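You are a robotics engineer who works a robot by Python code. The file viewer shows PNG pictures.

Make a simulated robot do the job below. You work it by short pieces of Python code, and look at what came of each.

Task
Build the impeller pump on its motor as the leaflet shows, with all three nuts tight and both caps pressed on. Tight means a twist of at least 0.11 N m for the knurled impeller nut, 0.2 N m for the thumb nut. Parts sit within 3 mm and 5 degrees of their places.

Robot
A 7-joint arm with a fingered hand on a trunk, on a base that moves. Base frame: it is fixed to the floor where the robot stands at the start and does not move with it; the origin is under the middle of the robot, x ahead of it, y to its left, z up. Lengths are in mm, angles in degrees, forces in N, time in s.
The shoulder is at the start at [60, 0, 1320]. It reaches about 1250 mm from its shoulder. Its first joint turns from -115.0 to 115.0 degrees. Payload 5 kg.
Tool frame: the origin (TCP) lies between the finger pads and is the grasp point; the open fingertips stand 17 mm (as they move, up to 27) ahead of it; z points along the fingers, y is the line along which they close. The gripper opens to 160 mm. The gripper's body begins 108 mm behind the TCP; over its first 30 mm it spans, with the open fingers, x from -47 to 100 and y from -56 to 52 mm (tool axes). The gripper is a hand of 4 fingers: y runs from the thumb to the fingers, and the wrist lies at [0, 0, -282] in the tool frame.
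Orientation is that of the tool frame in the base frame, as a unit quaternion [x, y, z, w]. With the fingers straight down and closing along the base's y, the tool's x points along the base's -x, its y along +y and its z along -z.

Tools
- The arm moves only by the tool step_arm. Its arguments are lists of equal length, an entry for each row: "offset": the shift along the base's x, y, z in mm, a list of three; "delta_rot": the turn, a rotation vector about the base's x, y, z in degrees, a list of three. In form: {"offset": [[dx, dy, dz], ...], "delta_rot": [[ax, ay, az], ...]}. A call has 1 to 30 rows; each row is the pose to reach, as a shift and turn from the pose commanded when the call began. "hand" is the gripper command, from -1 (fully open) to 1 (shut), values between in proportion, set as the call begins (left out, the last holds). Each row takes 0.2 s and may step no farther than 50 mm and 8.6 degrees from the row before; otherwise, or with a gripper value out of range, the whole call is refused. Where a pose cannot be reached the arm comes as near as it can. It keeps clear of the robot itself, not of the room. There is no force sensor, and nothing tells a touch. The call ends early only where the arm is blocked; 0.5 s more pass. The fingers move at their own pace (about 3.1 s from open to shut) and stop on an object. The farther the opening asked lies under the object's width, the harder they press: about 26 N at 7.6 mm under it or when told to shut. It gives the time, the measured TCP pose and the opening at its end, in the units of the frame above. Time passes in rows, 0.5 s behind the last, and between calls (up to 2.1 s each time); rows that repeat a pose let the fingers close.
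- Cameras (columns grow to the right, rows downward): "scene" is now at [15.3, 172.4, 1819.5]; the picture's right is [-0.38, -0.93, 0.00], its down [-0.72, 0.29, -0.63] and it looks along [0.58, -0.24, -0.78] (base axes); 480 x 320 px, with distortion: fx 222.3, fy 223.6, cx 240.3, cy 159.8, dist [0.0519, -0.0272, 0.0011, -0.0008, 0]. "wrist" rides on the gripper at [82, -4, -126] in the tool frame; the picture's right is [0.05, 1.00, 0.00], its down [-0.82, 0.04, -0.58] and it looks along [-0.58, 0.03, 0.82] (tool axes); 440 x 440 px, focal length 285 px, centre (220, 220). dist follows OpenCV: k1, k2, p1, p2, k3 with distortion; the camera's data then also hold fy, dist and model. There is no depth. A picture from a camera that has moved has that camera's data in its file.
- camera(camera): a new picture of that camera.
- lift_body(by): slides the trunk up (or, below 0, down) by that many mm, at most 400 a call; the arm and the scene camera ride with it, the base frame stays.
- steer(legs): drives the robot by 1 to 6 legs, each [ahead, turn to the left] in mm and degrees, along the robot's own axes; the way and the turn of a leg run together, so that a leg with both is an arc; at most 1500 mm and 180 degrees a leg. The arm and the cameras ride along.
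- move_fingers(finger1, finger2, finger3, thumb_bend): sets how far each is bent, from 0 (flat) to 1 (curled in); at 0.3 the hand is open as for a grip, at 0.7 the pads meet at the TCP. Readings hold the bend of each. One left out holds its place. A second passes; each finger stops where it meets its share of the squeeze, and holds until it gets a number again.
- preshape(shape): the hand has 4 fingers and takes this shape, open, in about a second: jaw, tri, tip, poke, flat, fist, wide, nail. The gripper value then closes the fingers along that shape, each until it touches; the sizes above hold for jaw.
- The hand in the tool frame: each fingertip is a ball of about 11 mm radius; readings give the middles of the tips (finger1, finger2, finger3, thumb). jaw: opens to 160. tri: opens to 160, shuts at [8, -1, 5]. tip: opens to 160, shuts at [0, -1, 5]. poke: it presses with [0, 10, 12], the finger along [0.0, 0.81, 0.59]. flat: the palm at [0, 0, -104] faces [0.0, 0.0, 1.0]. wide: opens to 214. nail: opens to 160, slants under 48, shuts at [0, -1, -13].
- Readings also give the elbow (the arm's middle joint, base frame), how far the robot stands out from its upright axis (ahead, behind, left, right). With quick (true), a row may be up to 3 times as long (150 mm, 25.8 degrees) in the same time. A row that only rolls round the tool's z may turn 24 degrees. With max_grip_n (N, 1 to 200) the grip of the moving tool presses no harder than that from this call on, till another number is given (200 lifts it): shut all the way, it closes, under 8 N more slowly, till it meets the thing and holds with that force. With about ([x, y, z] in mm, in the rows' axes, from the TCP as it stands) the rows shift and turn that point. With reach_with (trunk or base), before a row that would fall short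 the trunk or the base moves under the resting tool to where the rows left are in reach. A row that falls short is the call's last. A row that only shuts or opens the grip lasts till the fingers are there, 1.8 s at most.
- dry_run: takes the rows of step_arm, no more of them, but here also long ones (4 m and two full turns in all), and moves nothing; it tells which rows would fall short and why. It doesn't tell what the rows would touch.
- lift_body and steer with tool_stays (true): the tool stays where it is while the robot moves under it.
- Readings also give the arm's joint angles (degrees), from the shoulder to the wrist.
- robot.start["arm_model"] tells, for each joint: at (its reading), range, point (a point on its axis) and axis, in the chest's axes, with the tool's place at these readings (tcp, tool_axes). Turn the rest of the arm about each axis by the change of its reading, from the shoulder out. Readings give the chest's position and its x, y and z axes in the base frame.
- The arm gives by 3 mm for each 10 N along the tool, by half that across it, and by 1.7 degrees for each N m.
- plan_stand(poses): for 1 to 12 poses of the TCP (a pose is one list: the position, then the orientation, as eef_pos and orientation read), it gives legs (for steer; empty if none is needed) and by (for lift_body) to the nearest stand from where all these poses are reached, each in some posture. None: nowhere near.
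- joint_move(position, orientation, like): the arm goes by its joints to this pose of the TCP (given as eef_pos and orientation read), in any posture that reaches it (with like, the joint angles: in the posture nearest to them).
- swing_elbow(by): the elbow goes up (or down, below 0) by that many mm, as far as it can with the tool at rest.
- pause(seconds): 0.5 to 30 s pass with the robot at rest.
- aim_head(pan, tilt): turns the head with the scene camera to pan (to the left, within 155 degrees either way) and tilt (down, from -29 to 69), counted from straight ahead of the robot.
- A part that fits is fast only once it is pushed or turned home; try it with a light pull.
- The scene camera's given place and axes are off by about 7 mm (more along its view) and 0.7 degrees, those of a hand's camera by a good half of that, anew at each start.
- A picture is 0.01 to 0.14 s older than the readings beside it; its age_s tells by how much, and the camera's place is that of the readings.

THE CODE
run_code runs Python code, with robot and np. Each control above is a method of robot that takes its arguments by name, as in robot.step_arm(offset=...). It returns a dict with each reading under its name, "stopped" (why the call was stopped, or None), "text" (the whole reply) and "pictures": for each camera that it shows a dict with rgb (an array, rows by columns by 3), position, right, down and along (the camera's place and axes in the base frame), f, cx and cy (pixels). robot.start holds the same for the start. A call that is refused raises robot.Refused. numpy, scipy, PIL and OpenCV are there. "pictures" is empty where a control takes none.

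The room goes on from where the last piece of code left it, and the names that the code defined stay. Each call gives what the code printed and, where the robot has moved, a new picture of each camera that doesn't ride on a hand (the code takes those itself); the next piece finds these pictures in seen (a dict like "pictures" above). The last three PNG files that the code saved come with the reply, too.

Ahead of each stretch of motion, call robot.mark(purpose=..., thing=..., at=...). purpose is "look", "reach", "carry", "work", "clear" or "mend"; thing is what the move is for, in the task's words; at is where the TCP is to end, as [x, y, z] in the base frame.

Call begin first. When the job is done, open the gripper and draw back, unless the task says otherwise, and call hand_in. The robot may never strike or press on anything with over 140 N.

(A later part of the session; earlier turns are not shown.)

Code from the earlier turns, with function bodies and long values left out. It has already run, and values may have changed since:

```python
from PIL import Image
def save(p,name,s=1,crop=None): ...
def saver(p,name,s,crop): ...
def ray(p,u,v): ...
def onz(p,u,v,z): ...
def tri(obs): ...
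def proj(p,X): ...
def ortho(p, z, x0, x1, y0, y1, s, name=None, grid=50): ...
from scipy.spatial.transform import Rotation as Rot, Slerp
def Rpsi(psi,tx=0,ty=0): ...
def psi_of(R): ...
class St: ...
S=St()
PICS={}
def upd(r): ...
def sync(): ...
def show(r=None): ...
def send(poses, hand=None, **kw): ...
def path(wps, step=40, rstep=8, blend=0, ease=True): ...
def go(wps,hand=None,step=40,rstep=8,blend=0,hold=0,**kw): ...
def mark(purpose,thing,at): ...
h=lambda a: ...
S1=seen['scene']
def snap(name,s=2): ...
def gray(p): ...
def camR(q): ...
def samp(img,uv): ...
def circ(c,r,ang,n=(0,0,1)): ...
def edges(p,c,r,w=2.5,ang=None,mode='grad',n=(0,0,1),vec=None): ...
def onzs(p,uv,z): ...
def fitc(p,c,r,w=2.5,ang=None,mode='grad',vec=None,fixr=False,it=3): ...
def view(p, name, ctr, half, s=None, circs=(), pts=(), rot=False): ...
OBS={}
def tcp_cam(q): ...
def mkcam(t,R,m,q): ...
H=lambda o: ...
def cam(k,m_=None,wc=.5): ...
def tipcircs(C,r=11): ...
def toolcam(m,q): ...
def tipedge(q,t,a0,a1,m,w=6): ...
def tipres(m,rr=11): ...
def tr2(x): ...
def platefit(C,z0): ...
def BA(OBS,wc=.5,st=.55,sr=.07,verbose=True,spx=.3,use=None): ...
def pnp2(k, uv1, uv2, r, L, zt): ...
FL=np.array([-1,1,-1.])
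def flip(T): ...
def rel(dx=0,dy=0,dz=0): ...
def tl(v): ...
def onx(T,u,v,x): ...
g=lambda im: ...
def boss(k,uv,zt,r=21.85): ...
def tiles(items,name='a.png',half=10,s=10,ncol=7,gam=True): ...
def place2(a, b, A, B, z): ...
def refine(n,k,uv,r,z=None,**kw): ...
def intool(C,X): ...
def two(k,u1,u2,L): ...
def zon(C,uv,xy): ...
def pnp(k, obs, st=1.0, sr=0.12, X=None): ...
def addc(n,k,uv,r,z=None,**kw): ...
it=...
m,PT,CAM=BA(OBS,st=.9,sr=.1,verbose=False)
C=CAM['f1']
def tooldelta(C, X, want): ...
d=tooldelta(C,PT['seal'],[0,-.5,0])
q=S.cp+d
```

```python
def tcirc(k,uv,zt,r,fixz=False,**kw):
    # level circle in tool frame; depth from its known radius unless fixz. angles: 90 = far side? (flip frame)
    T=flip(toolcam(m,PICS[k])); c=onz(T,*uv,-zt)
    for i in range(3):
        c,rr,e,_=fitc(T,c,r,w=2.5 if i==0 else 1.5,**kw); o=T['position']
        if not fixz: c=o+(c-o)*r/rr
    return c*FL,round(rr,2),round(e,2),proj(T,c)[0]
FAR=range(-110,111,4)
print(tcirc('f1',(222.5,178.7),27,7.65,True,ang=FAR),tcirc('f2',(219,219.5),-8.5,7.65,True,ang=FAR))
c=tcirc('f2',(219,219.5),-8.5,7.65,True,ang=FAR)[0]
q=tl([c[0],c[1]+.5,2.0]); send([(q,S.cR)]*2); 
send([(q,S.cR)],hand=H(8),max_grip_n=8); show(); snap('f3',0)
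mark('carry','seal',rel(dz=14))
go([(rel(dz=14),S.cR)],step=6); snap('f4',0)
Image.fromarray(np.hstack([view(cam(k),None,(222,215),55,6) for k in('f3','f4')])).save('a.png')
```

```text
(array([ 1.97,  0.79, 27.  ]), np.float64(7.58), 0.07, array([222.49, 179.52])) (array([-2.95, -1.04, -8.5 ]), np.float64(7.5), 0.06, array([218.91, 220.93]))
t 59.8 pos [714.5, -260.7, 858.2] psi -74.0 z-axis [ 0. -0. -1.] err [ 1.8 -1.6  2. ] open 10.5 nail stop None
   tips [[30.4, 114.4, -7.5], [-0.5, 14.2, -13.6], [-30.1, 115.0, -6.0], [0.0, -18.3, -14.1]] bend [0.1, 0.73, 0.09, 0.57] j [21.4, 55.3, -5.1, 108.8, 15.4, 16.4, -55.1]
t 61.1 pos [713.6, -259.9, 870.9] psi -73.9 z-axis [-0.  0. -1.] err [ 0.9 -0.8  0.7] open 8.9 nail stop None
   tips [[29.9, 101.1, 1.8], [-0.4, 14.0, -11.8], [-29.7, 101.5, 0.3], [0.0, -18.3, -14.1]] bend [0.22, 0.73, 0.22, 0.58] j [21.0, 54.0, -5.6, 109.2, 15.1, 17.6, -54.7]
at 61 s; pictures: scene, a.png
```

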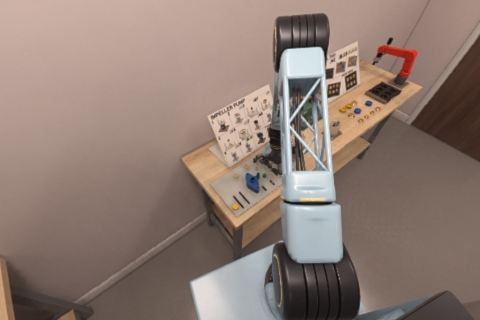

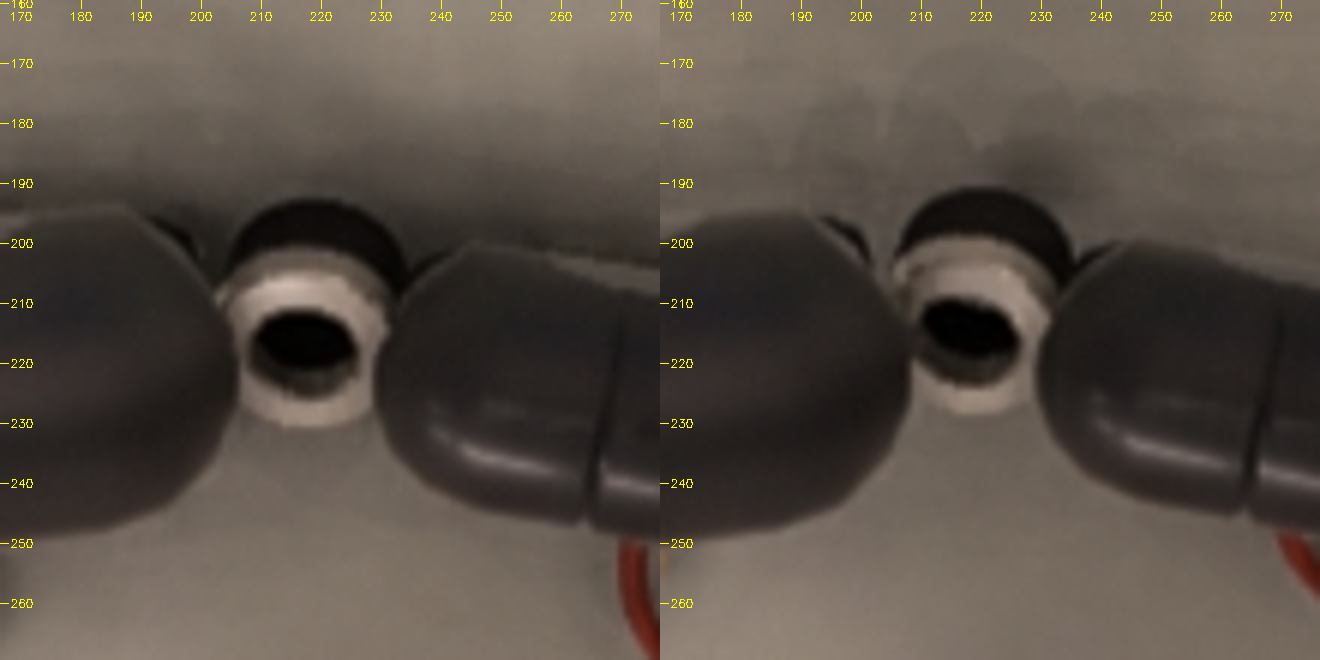

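```python
NEAR=range(110,251,4)
print(tcirc('f4',(218.5,216),-6.5,4.15,True), tcirc('f4',(220.5,202.5),4,7.55,True,ang=NEAR,fixr=True))
ERR=np.array([1.6,-.6,.7])
P=PT['sh']-S.cR.apply([-.7,0,0]); P[2]=993
mark('carry','seal',P)
go([((725,-285,950),S.cR),((765,-370,1014),S.cR),(P-ERR+[-3,12,20],S.cR),(P-ERR,S.cR)],step=30,blend=14)
```

```text
(array([-1.92, -1.91, -6.5 ]), np.float64(4.66), 0.15, array([217.31, 216.9 ])) (array([-0.12, -0.5 ,  4.  ]), 7.55, 0.05, array([220.23, 202.98]))
t 63.9 pos [792.5, -454.2, 993.6] psi -74.0 z-axis [-0.  0. -1.] err [ 0.6 -1.9  1.3] open 8.0 nail stop None
   tips [[29.8, 123.8, -14.5], [0.1, 15.0, -11.7], [-30.6, 124.7, -15.2], [0.9, -17.4, -14.8]] bend [0.02, 0.73, 0.01, 0.59] j [29.3, 53.8, -10.4, 83.7, 12.2, 43.8, -60.3]
at 64 s; pictures: scene
```

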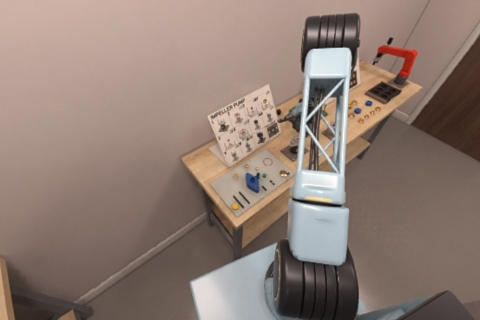

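```python
snap('f5',0); C=cam('f5'); print(C['tcp'])
BOSS=np.r_[PT['sh'][:2],952]
print(fitc(CAM['f0'],BOSS,21.85,w=3)[:3])
view(C,'a.png',(220,190),150,4,pts=[proj(C,PT[n]) for n in('sL','sR','sh','bs','bs2','gs','os')],circs=[(BOSS,21.85)])
```

```text
[ 793.4  -453.71  994.24]
(array([ 793.9 , -452.83,  952.  ]), np.float64(21.654095091459364), 0.08193477248161717)
at 64 s; pictures: a.png
```

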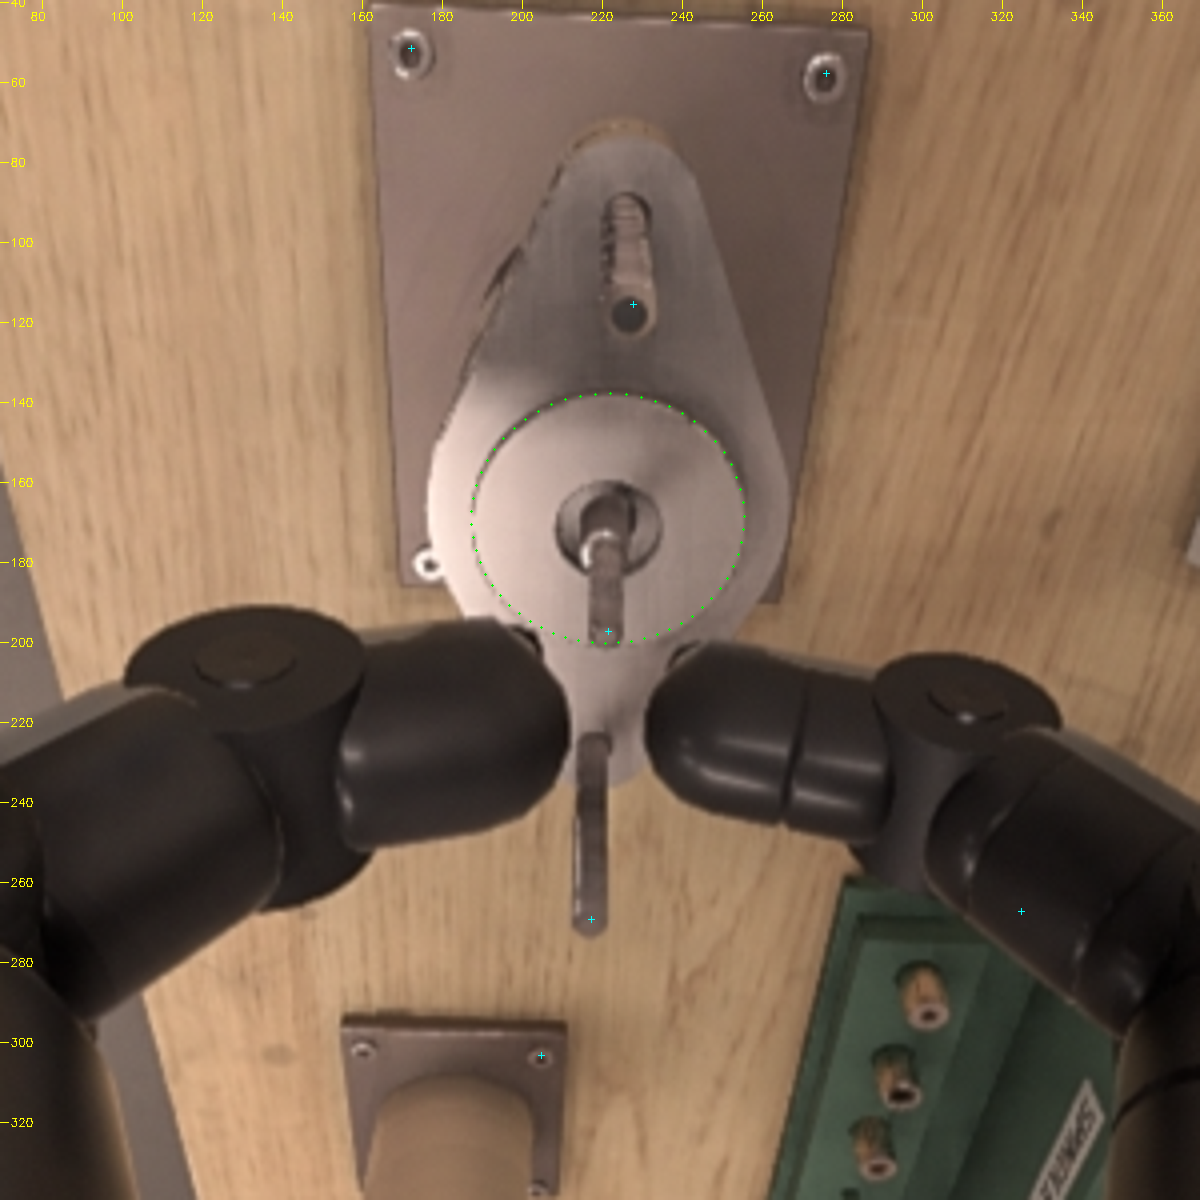

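```python
sc=robot.camera(camera='scene')['pictures']['scene']; 
save(sc,'a.png',8,(205,125,325,225)); save(S1,'b.png',8,(205,125,325,225)); save(PICS['f5'],'c.png',2)
```

```text
at 64 s; pictures: a.png, b.png, c.png
```

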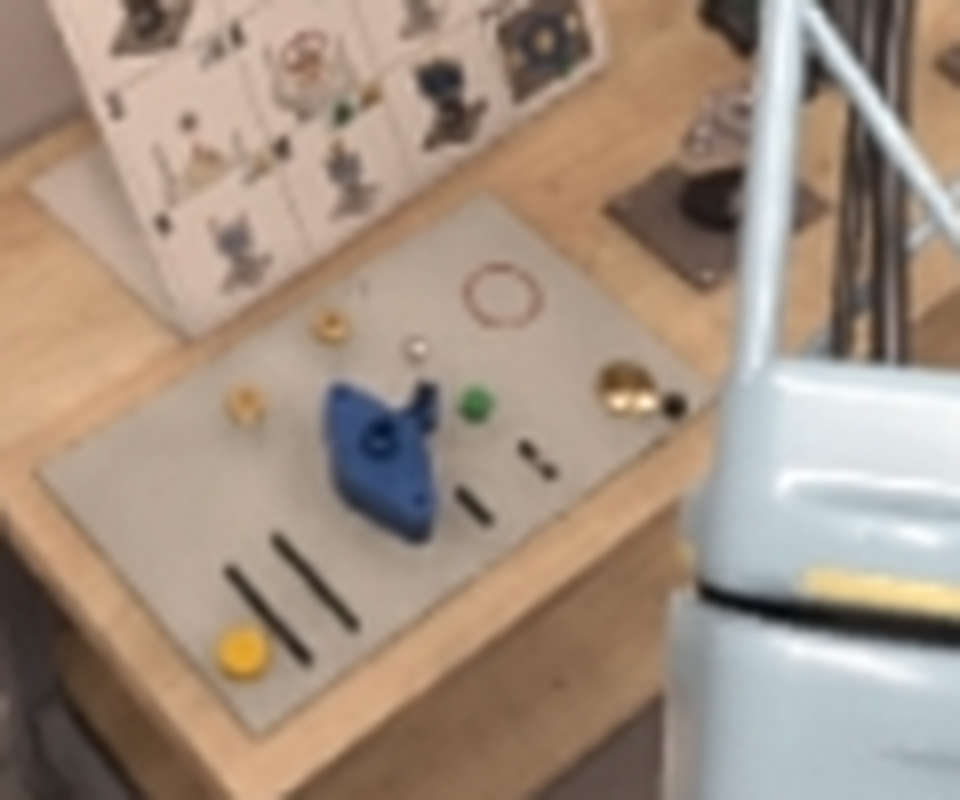

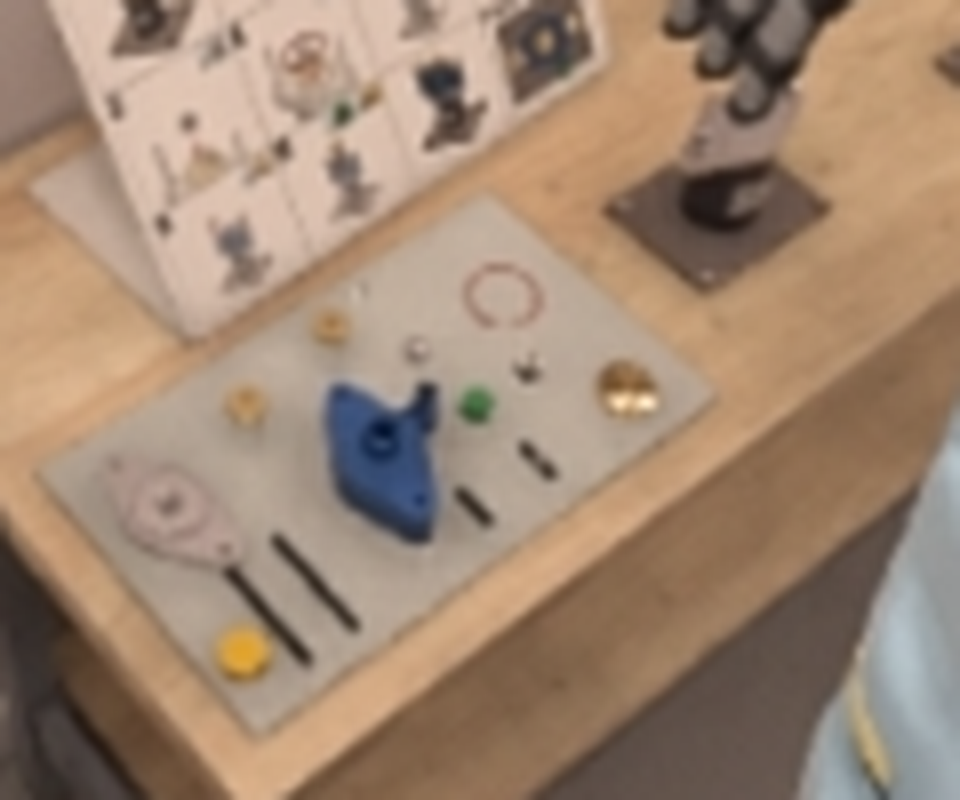

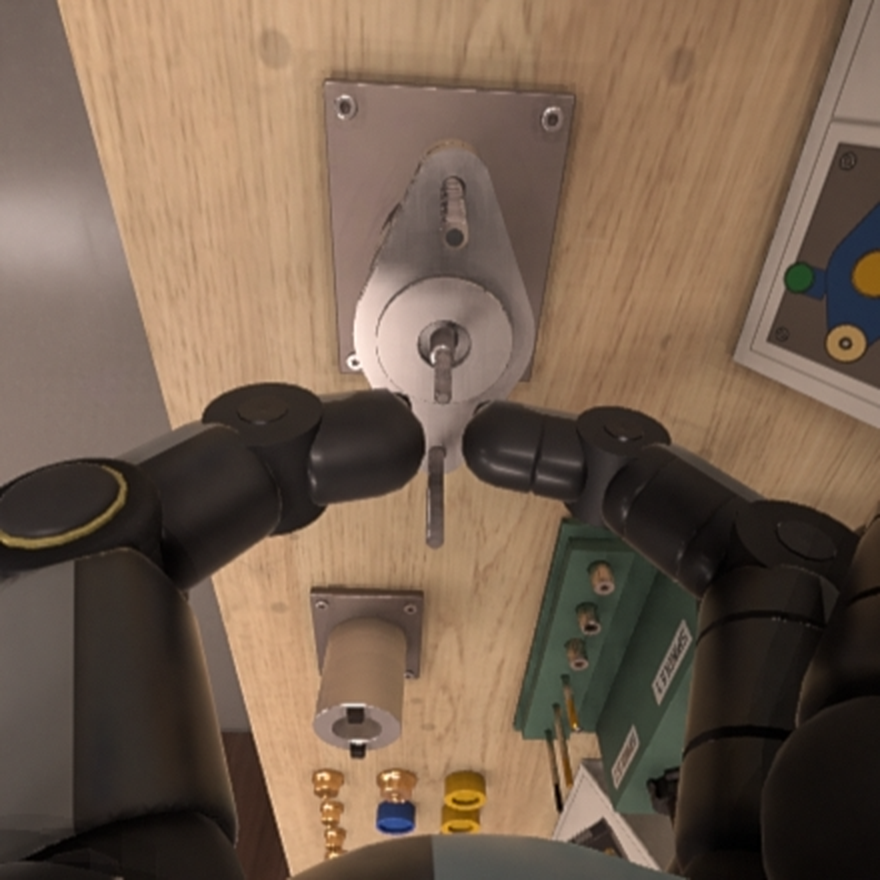

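```python
X=onz(sc,205+674/8-.5,125+405/8-.5,863); Y=onz(sc,205+628/8-.5,125+389/8-.5,863); X=X-Y+np.r_[PT['imp'][:2],863]; print(X)
mark('mend','seal',[X[0],X[1],905])
go([((785,-440,1012),S.cR),((720,-375,990),S.cR),((X[0]-1.5,X[1],905),S.cR)],hand=H(34),step=35,blend=20)
```

```text
[ 652.64 -332.4   863.  ]
t 66.4 pos [651.6, -333.0, 905.9] psi -74.0 z-axis [-0. -0. -1.] err [ 0.5 -0.6  0.9] open 34.0 nail stop None
   tips [[30.5, 122.0, -13.5], [-0.7, 27.8, -12.0], [-30.6, 124.7, -15.2], [-0.7, -29.8, -14.4]] bend [0.02, 0.66, 0.01, 0.51] j [30.0, 49.2, -5.6, 113.2, 13.6, 18.2, -62.6]
at 66 s; pictures: scene
```

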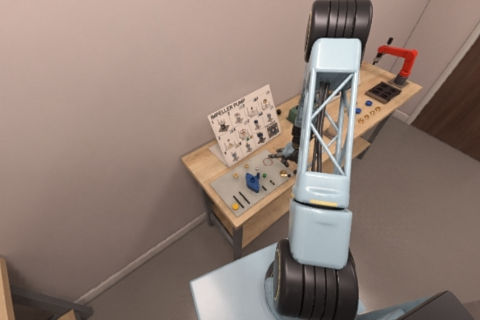

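```python
snap('g0',2); C=cam('g0'); view(C,'a.png',(240,150),70,7)
```

```text
at 66 s; pictures: w_g0.png, a.png
```

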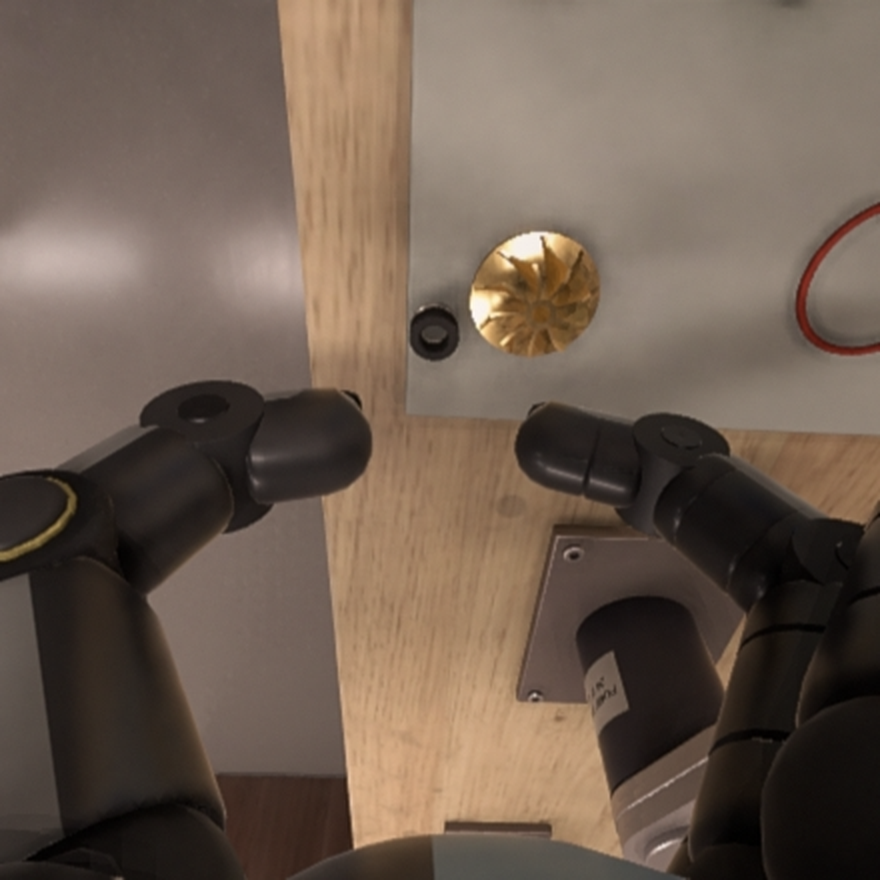

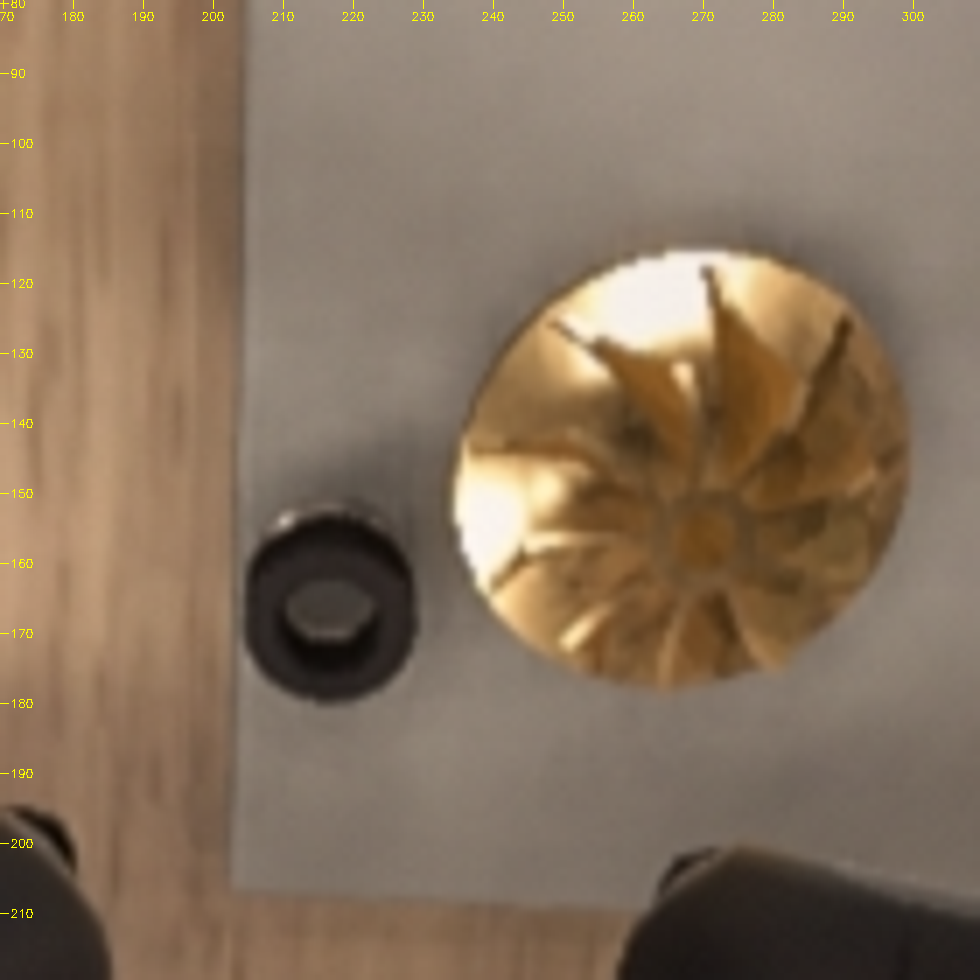

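```python
tiles([('matc','g0',(203,206.5)),('imp','g0',(270.5,156.3)),('bs2','g0',(286.3,276.3)),('bs3','g0',(267.3,348.3)),('kn','g0',(254.5,252.3)),('kn','f0',(143.3,63)),('kn','e1',(195,77)),('kn','f1',(164,299.7)),('kn','e0',(134,158)),('kn','f5',(137,24.3))],half=10,s=12,ncol=5)
C=pnp('g0',dict(matc=(202.8,206.5),imp=(270.5,156.3),bs2=(286.3,276.6),bs3=(267.3,349)))
print(tri([(CAM['g0'],254.5,252.3),(CAM['f0'],143.3,63),(CAM['e1'],195,77),(CAM['f1'],164,299.7),(CAM['e0'],134,158)]))
SE,r,e,_=fitc(C,onz(C,216.6,168.7,867.3),7.6,ang=range(-170,20,4)); print(SE,r,e, PT['matc'],PT['matb'])
print('edge',onz(C,140,10,853),onz(C,173,410,853),fitc(C,np.r_[PT['imp'][:2],857],20)[:3])
def TP(X,R,t): return np.array(X,float)-R.apply(t)
PIN=np.array([0,-.7,6.])
poses=[(SE+[-20,15,45],Rpsi(-120,0,-10)),(SE,Rpsi(-164.5,0,-25)),((668,-400,900),Rpsi(-210,0,10)),((668,-400,865),Rpsi(-254.5,0,50)),((668,-400,865),Rpsi(-254.5,0,-30)),((793,-453,1000),Rpsi(-254.5,0,60)),((793,-453,963),Rpsi(-254.5,0,60))]
def dry(poses):
    r=robot.dry_run(offset=[[float(v) for v in p-S.cp] for p,R in poses],delta_rot=[[float(v) for v in np.degrees((R*S.cR.inv()).as_rotvec())] for p,R in poses]); print(r['text'])
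dry([(TP(X,R,PIN),R) for X,R in poses])
```

```text
pnp g0 tcp [ 651.94 -333.13  906.46] d [ 0.1  -0.28  0.57 -0.02 -0.03 -0.07] res [[0.2, -0.1], [-0.1, -0.0], [0.1, 0.4], [-0.3, -0.0]]
(array([ 706.72, -401.97,  849.53]), [0.6, 0.3, 0.5, 0.4, 1.0])
[ 648.36 -331.16  867.3 ] 7.698532016243298 0.06510396277107841 [ 650.21 -368.8   854.34] [ 870.7  -305.56  854.43]
edge [ 585.93 -267.37  853.  ] [ 712.57 -723.34  853.  ] (array([ 675.67, -312.07,  857.  ]), np.float64(20.58759271939515), 0.0887161652106235)
every row is in reach
fingertips at the last pose, as now bent (base frame): [[675.0, -486.0, 999.0], [763.0, -446.0, 973.0], [665.0, -456.0, 948.0], [818.0, -429.0, 974.0]]
at 66 s; pictures: scene, a.png
```

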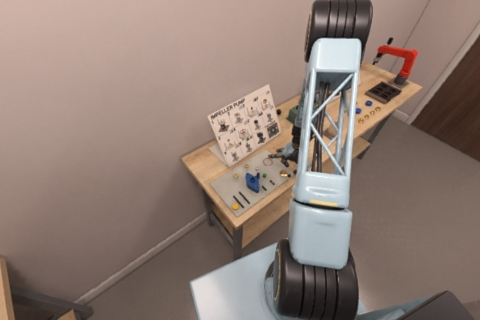

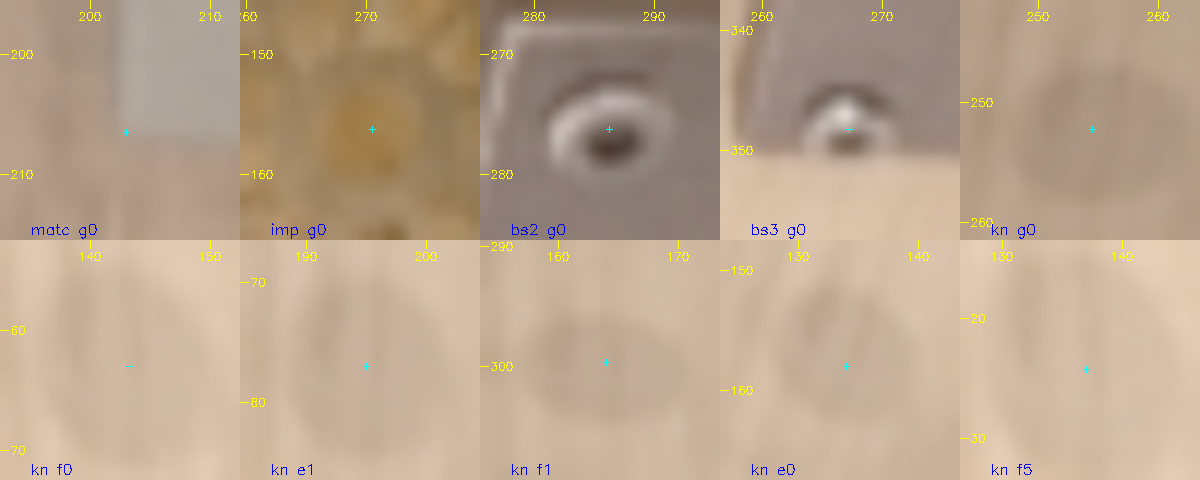

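```python
r=robot.preshape(shape='tip'); upd(r)
R1=Rpsi(-164.5,0,-25); X=SE+[0,0,24]
mark('mend','seal',TP(SE,R1,PIN))
go([((636,-312,912),Rpsi(-120,0,-10)),(TP(X,R1,PIN)-ERR,R1)],hand=H(28),step=30,rstep=8,blend=15,max_grip_n=10)
```

```text
t 70.4 pos [652.1, -331.7, 896.8] psi -164.3 z-axis [-0.41 -0.11 -0.91] err [ 2.7 -1.1  0.8] open 30.3 tip stop None
   tips [[30.1, 119.6, -10.5], [-0.4, 22.7, 5.0], [-29.8, 120.1, -11.4], [0.9, -29.7, 4.2]] bend [0.04, 0.64, 0.04, 0.62] j [-6.5, 70.1, -46.4, 99.1, 37.7, 50.0, 20.2]
at 70 s; pictures: scene
```

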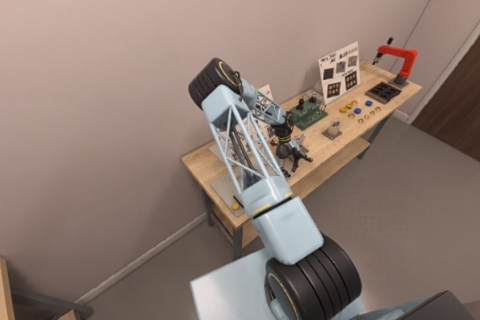

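```python
snap('g1',0); C=cam('g1'); print(C['tcp']); view(C,'a.png',(220,220),220,2,circs=[(SE,7.6),(PT['imp'],4.7)],pts=[proj(C,PT['matc'])])
```

```text
[ 652.48 -331.96  896.3 ]
at 70 s; pictures: a.png
```

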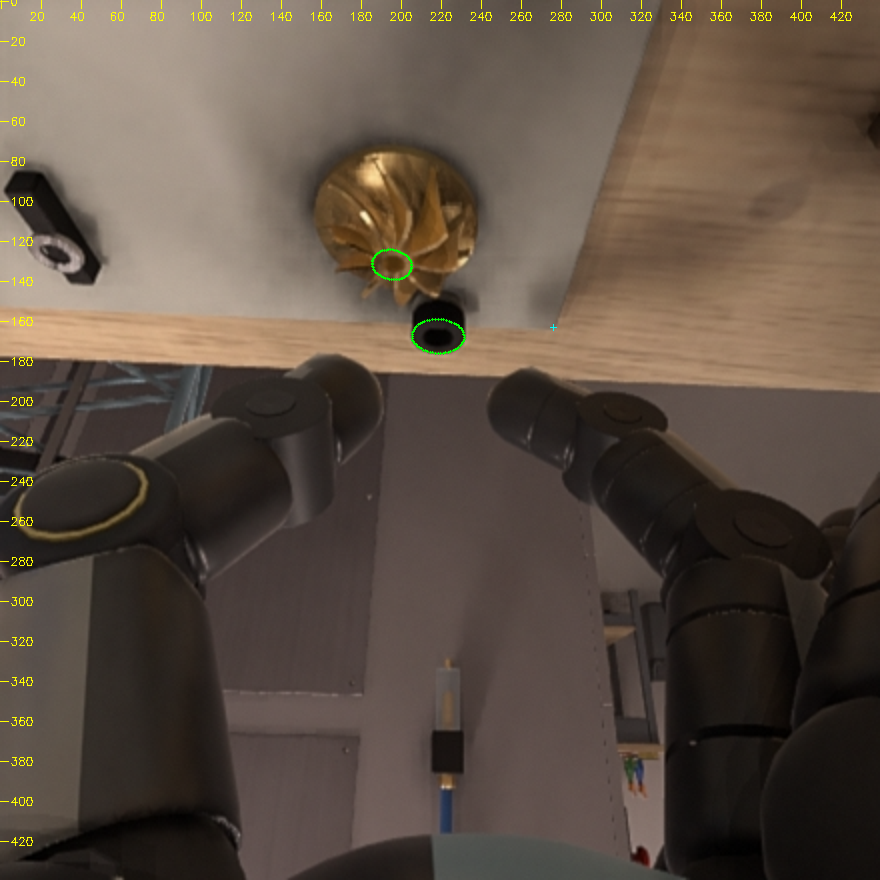

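```python
OBS['seal2']={'g0':proj(CAM['g0'],SE)[0]}; addc('seal2','g1',(218.3,167.5),7.6,z=867.3,ang=range(110,290,4),fixr=True)
for n,k,uv in [('matc','g0',(202.8,206.5)),('imp','g0',(270.0,156.5)),('bs2','g0',(286.3,276.8)),('bs3','g0',(267.3,349)),('imp','g1',(195.5,131.3)),('matc','g1',(276.3,163.5))]: OBS[n][k]=np.array(uv)
tiles([(n,'g1',OBS[n]['g1']) for n in('imp','matc','seal2')],half=16,s=10,ncol=3)
m,PT,CAM=BA(OBS,st=.9,sr=.1,verbose=False); C=CAM['g1']; print(PT['seal2'],PT['imp'],PT['matc'],PT['oring'],C['tcp'],S.cp)
X=np.r_[PT['seal2'][:2],867.0]; q=S.cp+tooldelta(C,X,[0,-1.2,6]); print(q-S.cp)
go([(q+[0,0,8],S.cR),(q,S.cR)],step=8); snap('g2',0); view(cam('g2'),'b.png',(220,200),70,6)
```

```text
seal2 g1 [218.5  168.33] 7.6 0.07
cost 87.5 mount [-1.17 -0.4   1.66 -0.12  0.01  0.01 -0.24] sd [0.52 0.47 1.29 0.08 0.1  0.1  0.42]
[ 648.4  -331.05  867.4 ] [ 675.22 -310.96  871.58] [ 650.22 -368.76  854.29] [ 776.39 -271.05  857.16] [ 652.34 -331.98  896.09] [ 649.39 -330.55  896.04]
[ -1.17   0.46 -23.65]
t 71.7 pos [650.6, -332.8, 876.3] psi -164.1 z-axis [-0.41 -0.11 -0.91] err [ 2.4 -2.7  3.9] open 28.8 tip stop None
   tips [[30.0, 124.1, -15.2], [0.5, 23.8, 5.5], [-30.0, 122.3, -11.1], [0.7, -27.0, 4.0]] bend [0.01, 0.63, 0.03, 0.63] j [-5.6, 71.7, -45.1, 98.3, 38.3, 48.9, 20.2]
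at 72 s; pictures: scene, a.png, b.png
```

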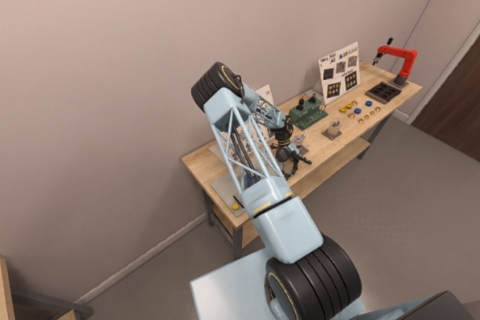

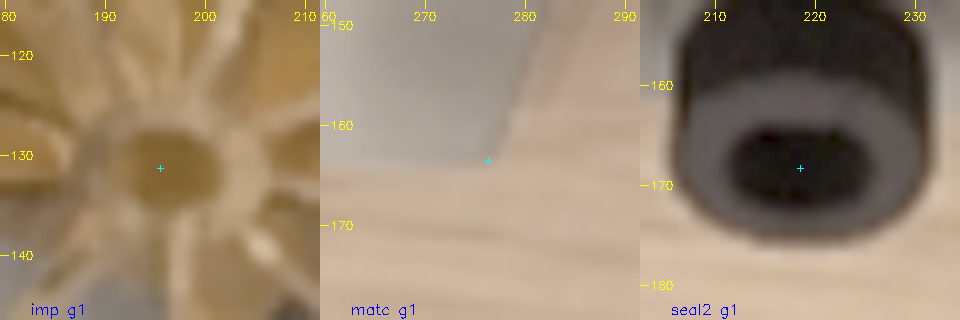

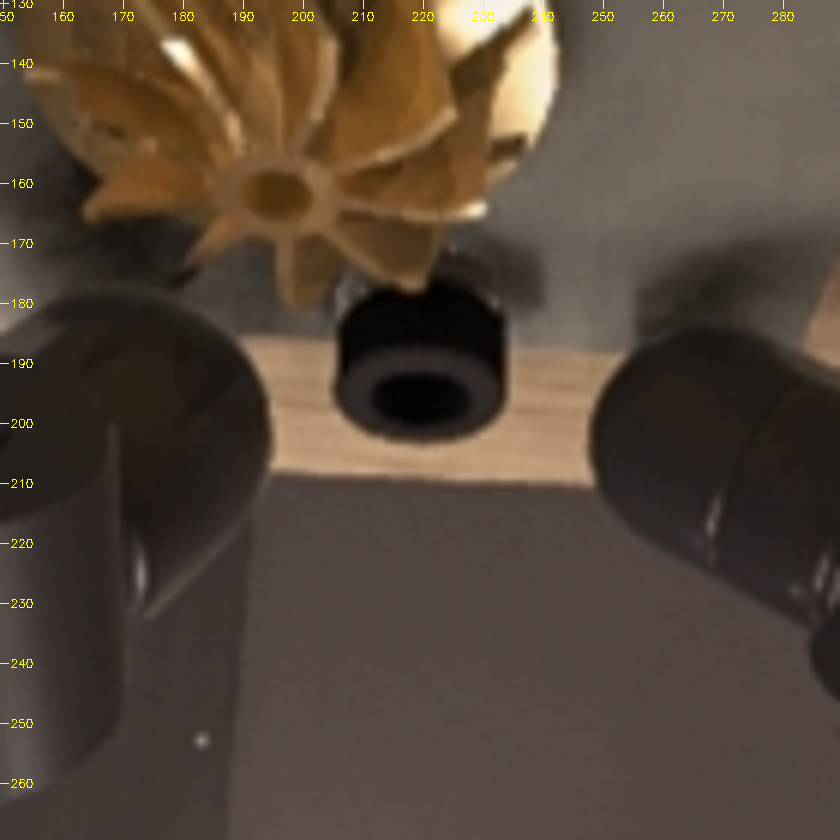

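```python
def swing(X,pin,R0,R1,n):
    sl=Slerp([0,1],Rot.concatenate([R0,R1])); X=np.atleast_2d(X)
    return [(TP(X[0]+(X[-1]-X[0])*t,sl([t])[0],pin),sl([t])[0]) for t in np.arange(1,n+1)/n]
Xc=S.cp+S.cR.apply(PIN)
send(swing([Xc+[0,0,3],Xc+[0,0,.5]],PIN,S.cR,Rpsi(-164.5,0,0),4)); show(); snap('g3',0)
C=cam('g3'); view(C,'b.png',(220,190),80,6,circs=[(PT['seal2'],7.6),(PT['imp'],4.7)])
```

```text
t 72.9 pos [647.5, -331.3, 874.6] psi -164.6 z-axis [ 0.  0. -1.] err [ 1.7 -0.5  1.2] open 27.3 tip stop None
   tips [[30.0, 124.1, -15.2], [0.1, 25.0, 5.8], [-30.0, 122.3, -11.1], [0.7, -27.0, 4.0]] bend [0.01, 0.63, 0.03, 0.63] j [12.8, 56.6, -26.8, 112.8, 60.0, 26.0, -11.0]
at 73 s; pictures: scene, b.png
```

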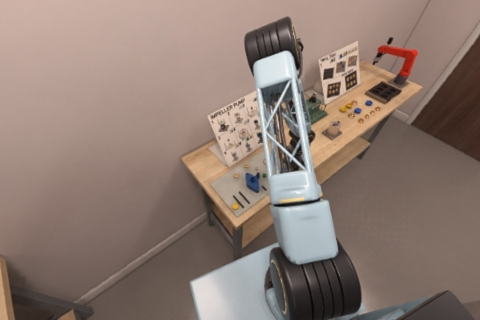

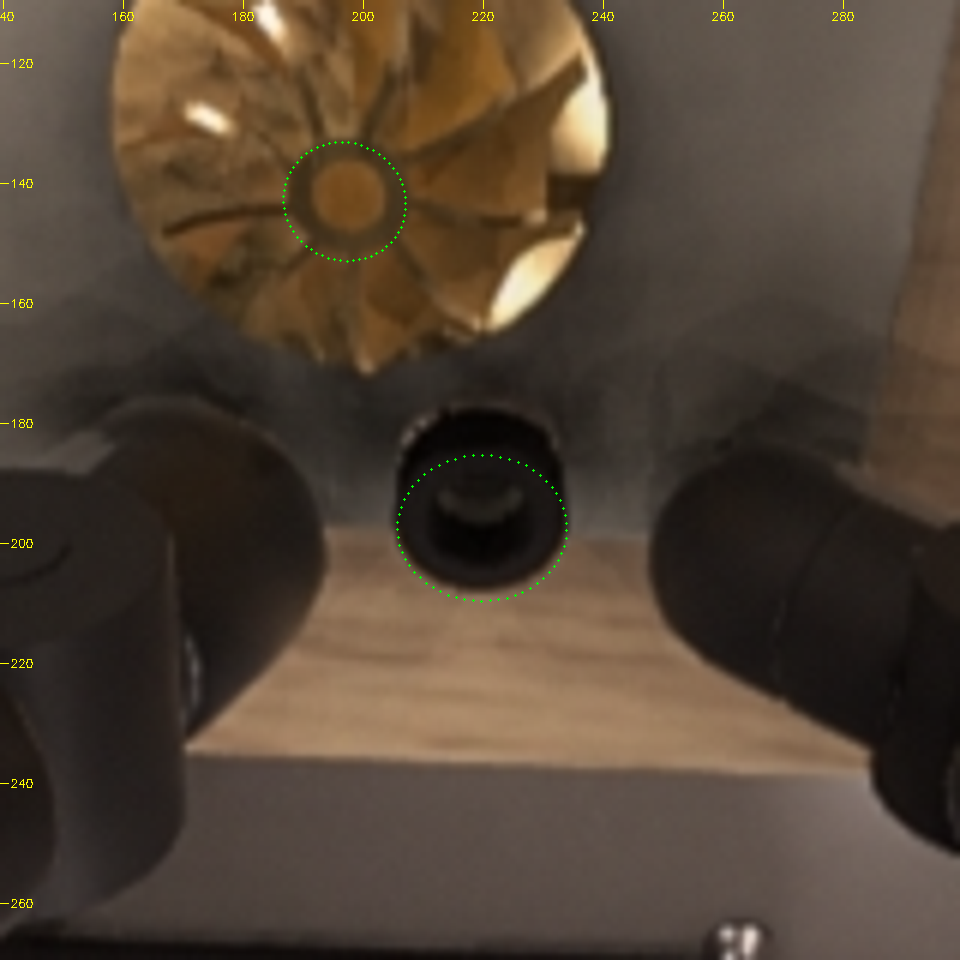

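```python
c=tcirc('g3',(219.5,196),7.2,7.6,True,ang=FAR,fixr=True); print(c, proj(toolcam(m,PICS['g3']),[[0,24.5,5.8],[0,-27,4]]))
q=tl([c[0][0],c[0][1]+.7,1.3]); send([(q,S.cR)]); send([(q,S.cR)],hand=1,max_grip_n=10); show(); snap('g4',0)
go([(rel(dz=10),S.cR)],step=4); snap('g5',0)
Image.fromarray(np.hstack([g(view(cam(k),None,(220,200),50,6)) for k in('g4','g5')])).save('a.png')
```

```text
(array([ 2.09, -0.87,  7.2 ]), 7.6, 0.06, array([219.61, 196.36])) [[266.32 203.11]
 [170.13 200.66]]
t 74.1 pos [649.1, -330.5, 874.0] psi -164.7 z-axis [ 0.    0.01 -1.  ] err [ 1.4 -0.5  1.9] open 13.6 tip stop None
   tips [[30.0, 124.1, -15.2], [-0.5, 17.4, 7.2], [-30.5, 121.2, -10.5], [-0.1, -22.5, 5.4]] bend [0.01, 0.67, 0.04, 0.66] j [12.8, 56.6, -26.8, 112.6, 59.9, 26.4, -10.8]
t 75.4 pos [648.8, -332.5, 882.2] psi -164.7 z-axis [ 0.  0. -1.] err [ 1.1 -2.5  0.1] open 10.7 tip stop None
   tips [[29.7, 101.5, 0.8], [-0.1, 13.1, 6.1], [-30.2, 104.1, 1.2], [0.7, -17.9, 4.3]] bend [0.2, 0.68, 0.18, 0.67] j [12.3, 55.9, -27.4, 113.0, 59.3, 26.6, -10.2]
at 75 s; pictures: scene, a.png
```

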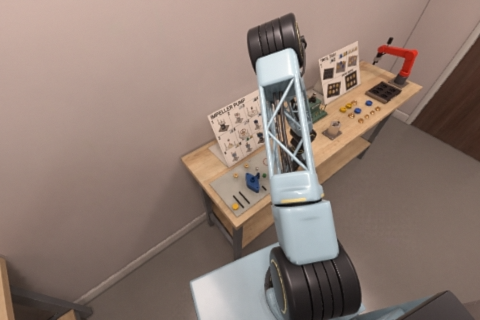

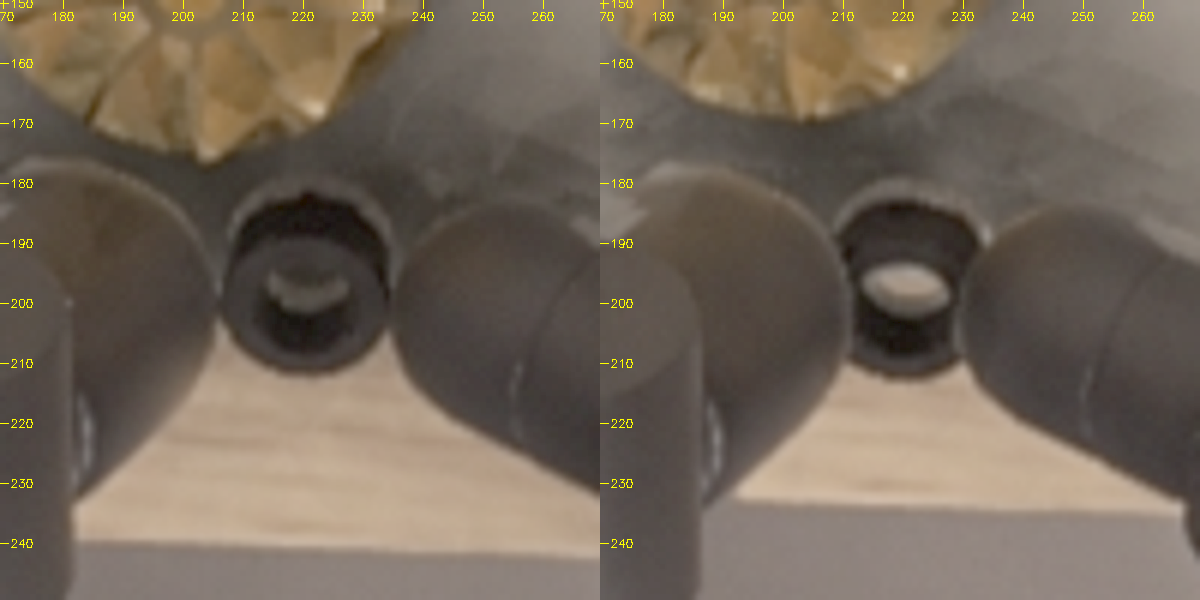

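```python
ST=np.array([680,-445,866.5]); Rb=Rpsi(-225,0,68)
wp=[(TP((652,-345,900),Rpsi(-172,0,6),PIN),Rpsi(-172,0,6)),(TP((672,-425,900),Rpsi(-215,0,50),PIN),Rpsi(-215,0,50)),(TP(ST+[0,0,10],Rb,PIN)-ERR,Rb)]
dry(wp)
mark('mend','seal',TP(ST,Rb,PIN))
go(wp,step=20,rstep=7,blend=8); snap('g6',2); print(cam('g6')['tcp']+S.R.apply(PIN))
```

```text
every row is in reach
fingertips at the last pose, as now bent (base frame): [[612.0, -523.0, 906.0], [670.0, -456.0, 876.0], [595.0, -508.0, 851.0], [691.0, -432.0, 877.0]]
t 80.3 pos [675.9, -441.2, 879.6] psi 135.7 z-axis [ 0.66 -0.65 -0.37] err [ 1.9 -0.2  1.6] open 0.0 tip stop None
   tips [[30.2, 97.9, 4.5], [-0.3, 7.0, 6.7], [-29.6, 97.1, 4.4], [-0.4, -10.6, 4.1]] bend [0.25, 0.71, 0.25, 0.7] j [79.3, 84.8, 36.3, 123.5, -9.4, -81.1, 46.0]
[ 680.06 -445.14  877.  ]
at 80 s; pictures: scene, w_g6.png
```

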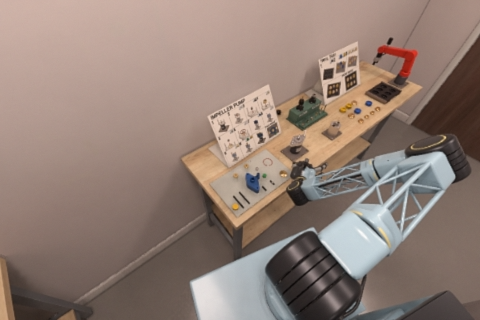

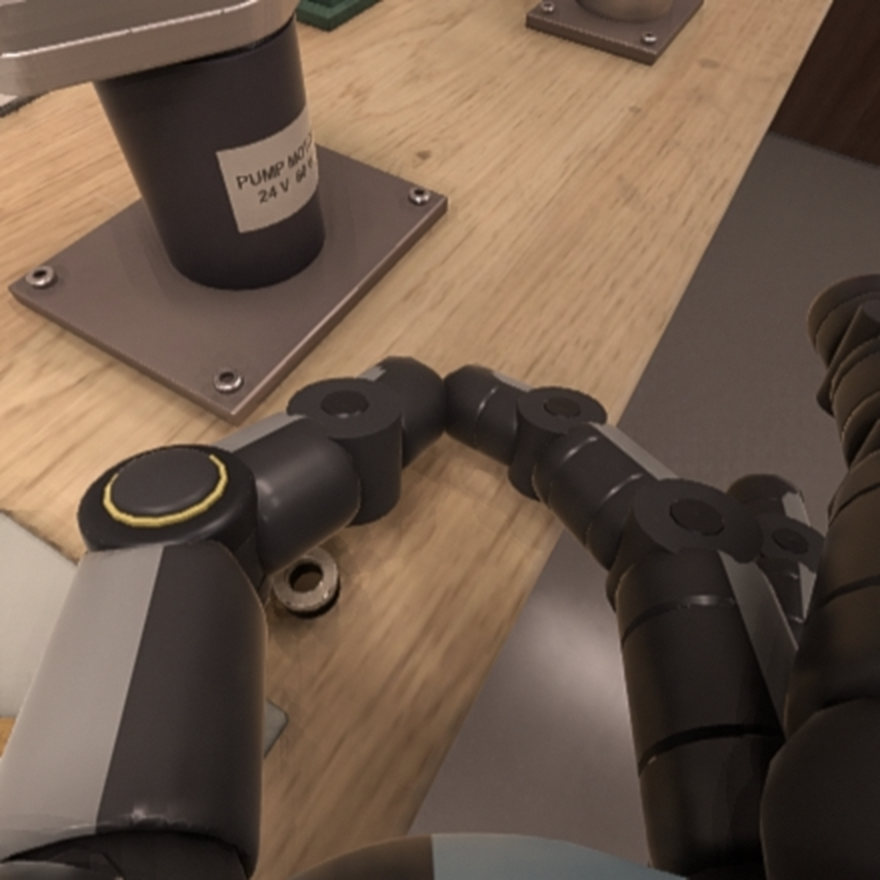

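```python
snap('g6',0)
tiles([('bs2','g6',(114,189.5)),('bs','g6',(19.7,137.5)),('bs3','g6',(209.5,97.3)),('os','g6',(273.5,2.5)),('matc','g6',(143.7,358)),('seal','g6',(153,290))],half=22,s=7,ncol=3)
C=pnp('g6',dict(bs2=(114,189.7),bs=(19.7,137.5),bs3=(209.5,97.3),matc=(143.7,358)))
SE,r,e,_=fitc(C,onz(C,153,290,864),4.2,w=3); print(SE,r,e); print(fitc(C,SE,7.6,w=2)[:3])
```

```text
pnp g6 tcp [ 676.18 -440.93  879.02] d [ 0.56  0.8  -0.23 -0.05  0.06 -0.01] res [[-0.4, -0.2], [0.3, 0.4], [0.0, -0.2], [-0.0, 0.0]]
[ 670.69 -390.51  864.  ] 4.013689061264726 0.18599263668597343
(array([ 670.11, -390.23,  864.  ]), np.float64(7.7491944728132), 0.16235115422011095)
at 80 s; pictures: a.png
```

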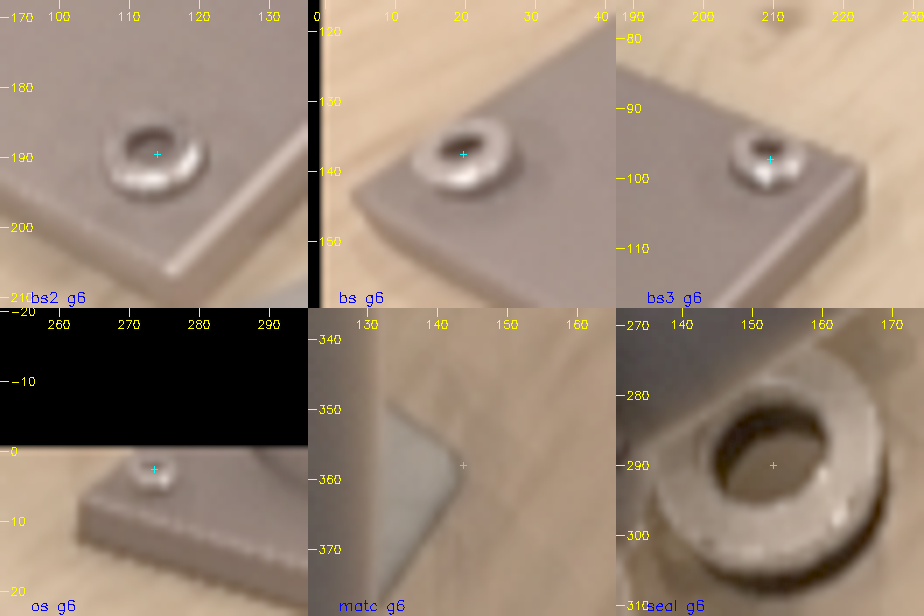

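```python
RA=Rpsi(-254.5)
mark('mend','seal',[670,-390,885])
go([((674,-432,905),Rpsi(-226,0,56)),((668.5,-389.5,905),RA)],hand=H(60),step=20,rstep=8,blend=8)
r=robot.preshape(shape='nail'); upd(r)
go([((668.7,-389.7,884),RA)],hand=H(22),step=3)
```

```text
t 83.0 pos [669.6, -390.0, 906.2] psi 105.5 z-axis [ 0. -0. -1.] err [ 1.1 -0.5  1.2] open 59.5 tip stop None
   tips [[30.2, 123.5, -14.3], [0.4, 39.8, 6.0], [-30.0, 123.7, -14.4], [-0.3, -41.7, 3.9]] bend [0.02, 0.55, 0.02, 0.55] j [77.7, 70.0, 54.3, 106.1, 103.1, -51.4, 1.9]
t 86.2 pos [670.4, -389.6, 883.8] psi 105.5 z-axis [ 0. -0. -1.] err [ 1.7  0.1 -0.2] open 43.9 nail stop None
   tips [[30.2, 123.5, -14.3], [0.1, 24.5, -11.3], [-30.0, 123.7, -14.4], [-0.9, -36.6, -10.6]] bend [0.02, 0.68, 0.02, 0.94] j [76.8, 71.6, 52.8, 105.1, 101.6, -50.4, 2.5]
at 86 s; pictures: scene
```

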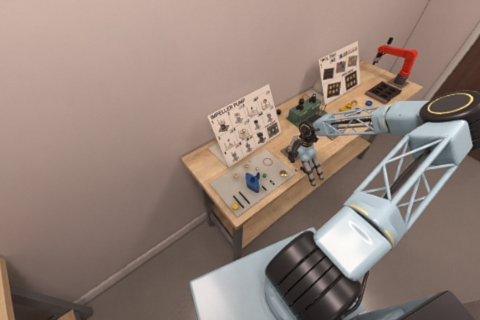

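```python
snap('h0',0); C=cam('h0'); print(C['tcp']); view(C,'a.png',(220,220),220,2,circs=[(SE,7.6),(PT['imp'],4.7)],pts=[proj(C,PT['matc'])])
uv=proj(C,SE)[0]; print(tcirc('h0',uv,C['tcp'][2]-864,7.6,True,ang=FAR))
```

```text
[ 670.48 -389.89  883.82]
(array([ 1.56, -0.87, 19.82]), np.float64(7.42), 0.11, array([219.55, 185.89]))
at 87 s; pictures: a.png
```

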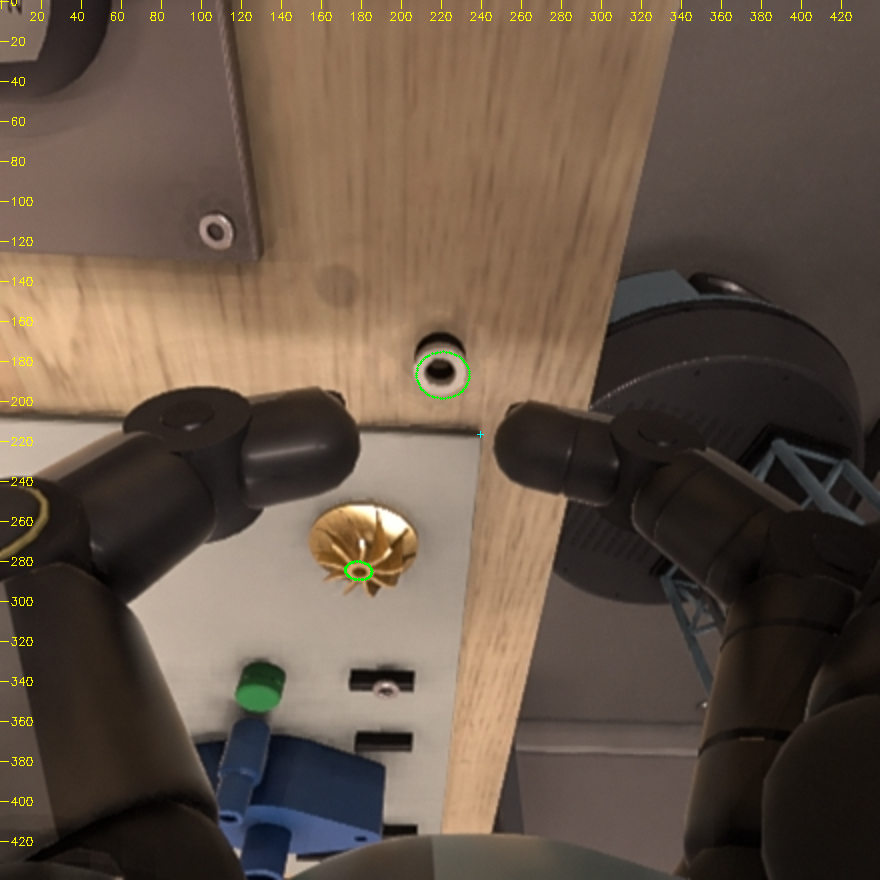

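```python
q=tl([1.5,-.3,0]); q[2]=861.0
go([(q+[0,0,10],S.cR),(q,S.cR)],hand=H(20),step=6,max_grip_n=200); snap('h1',0)
C=cam('h1'); print(C['tcp']); view(C,'a.png',(220,205),70,6)
print(tcirc('h1',(219.5,212),-2.5,7.45,True,ang=FAR))
```

```text
t 87.9 pos [669.6, -392.7, 861.1] psi 105.5 z-axis [ 0. -0. -1.] err [ 0.2 -1.6  0.1] open 20.1 nail stop None
   tips [[29.8, 125.0, -14.4], [0.6, 20.3, -11.9], [-29.4, 121.8, -13.3], [0.0, -23.3, -13.8]] bend [0.01, 0.71, 0.02, 0.55] j [76.1, 73.2, 51.3, 104.0, 100.2, -49.3, 2.8]
[ 670.16 -392.48  861.54]
(array([ 0.47, -2.23, -2.5 ]), np.float64(7.37), 0.11, array([216.81, 208.67]))
at 88 s; pictures: scene, a.png
```

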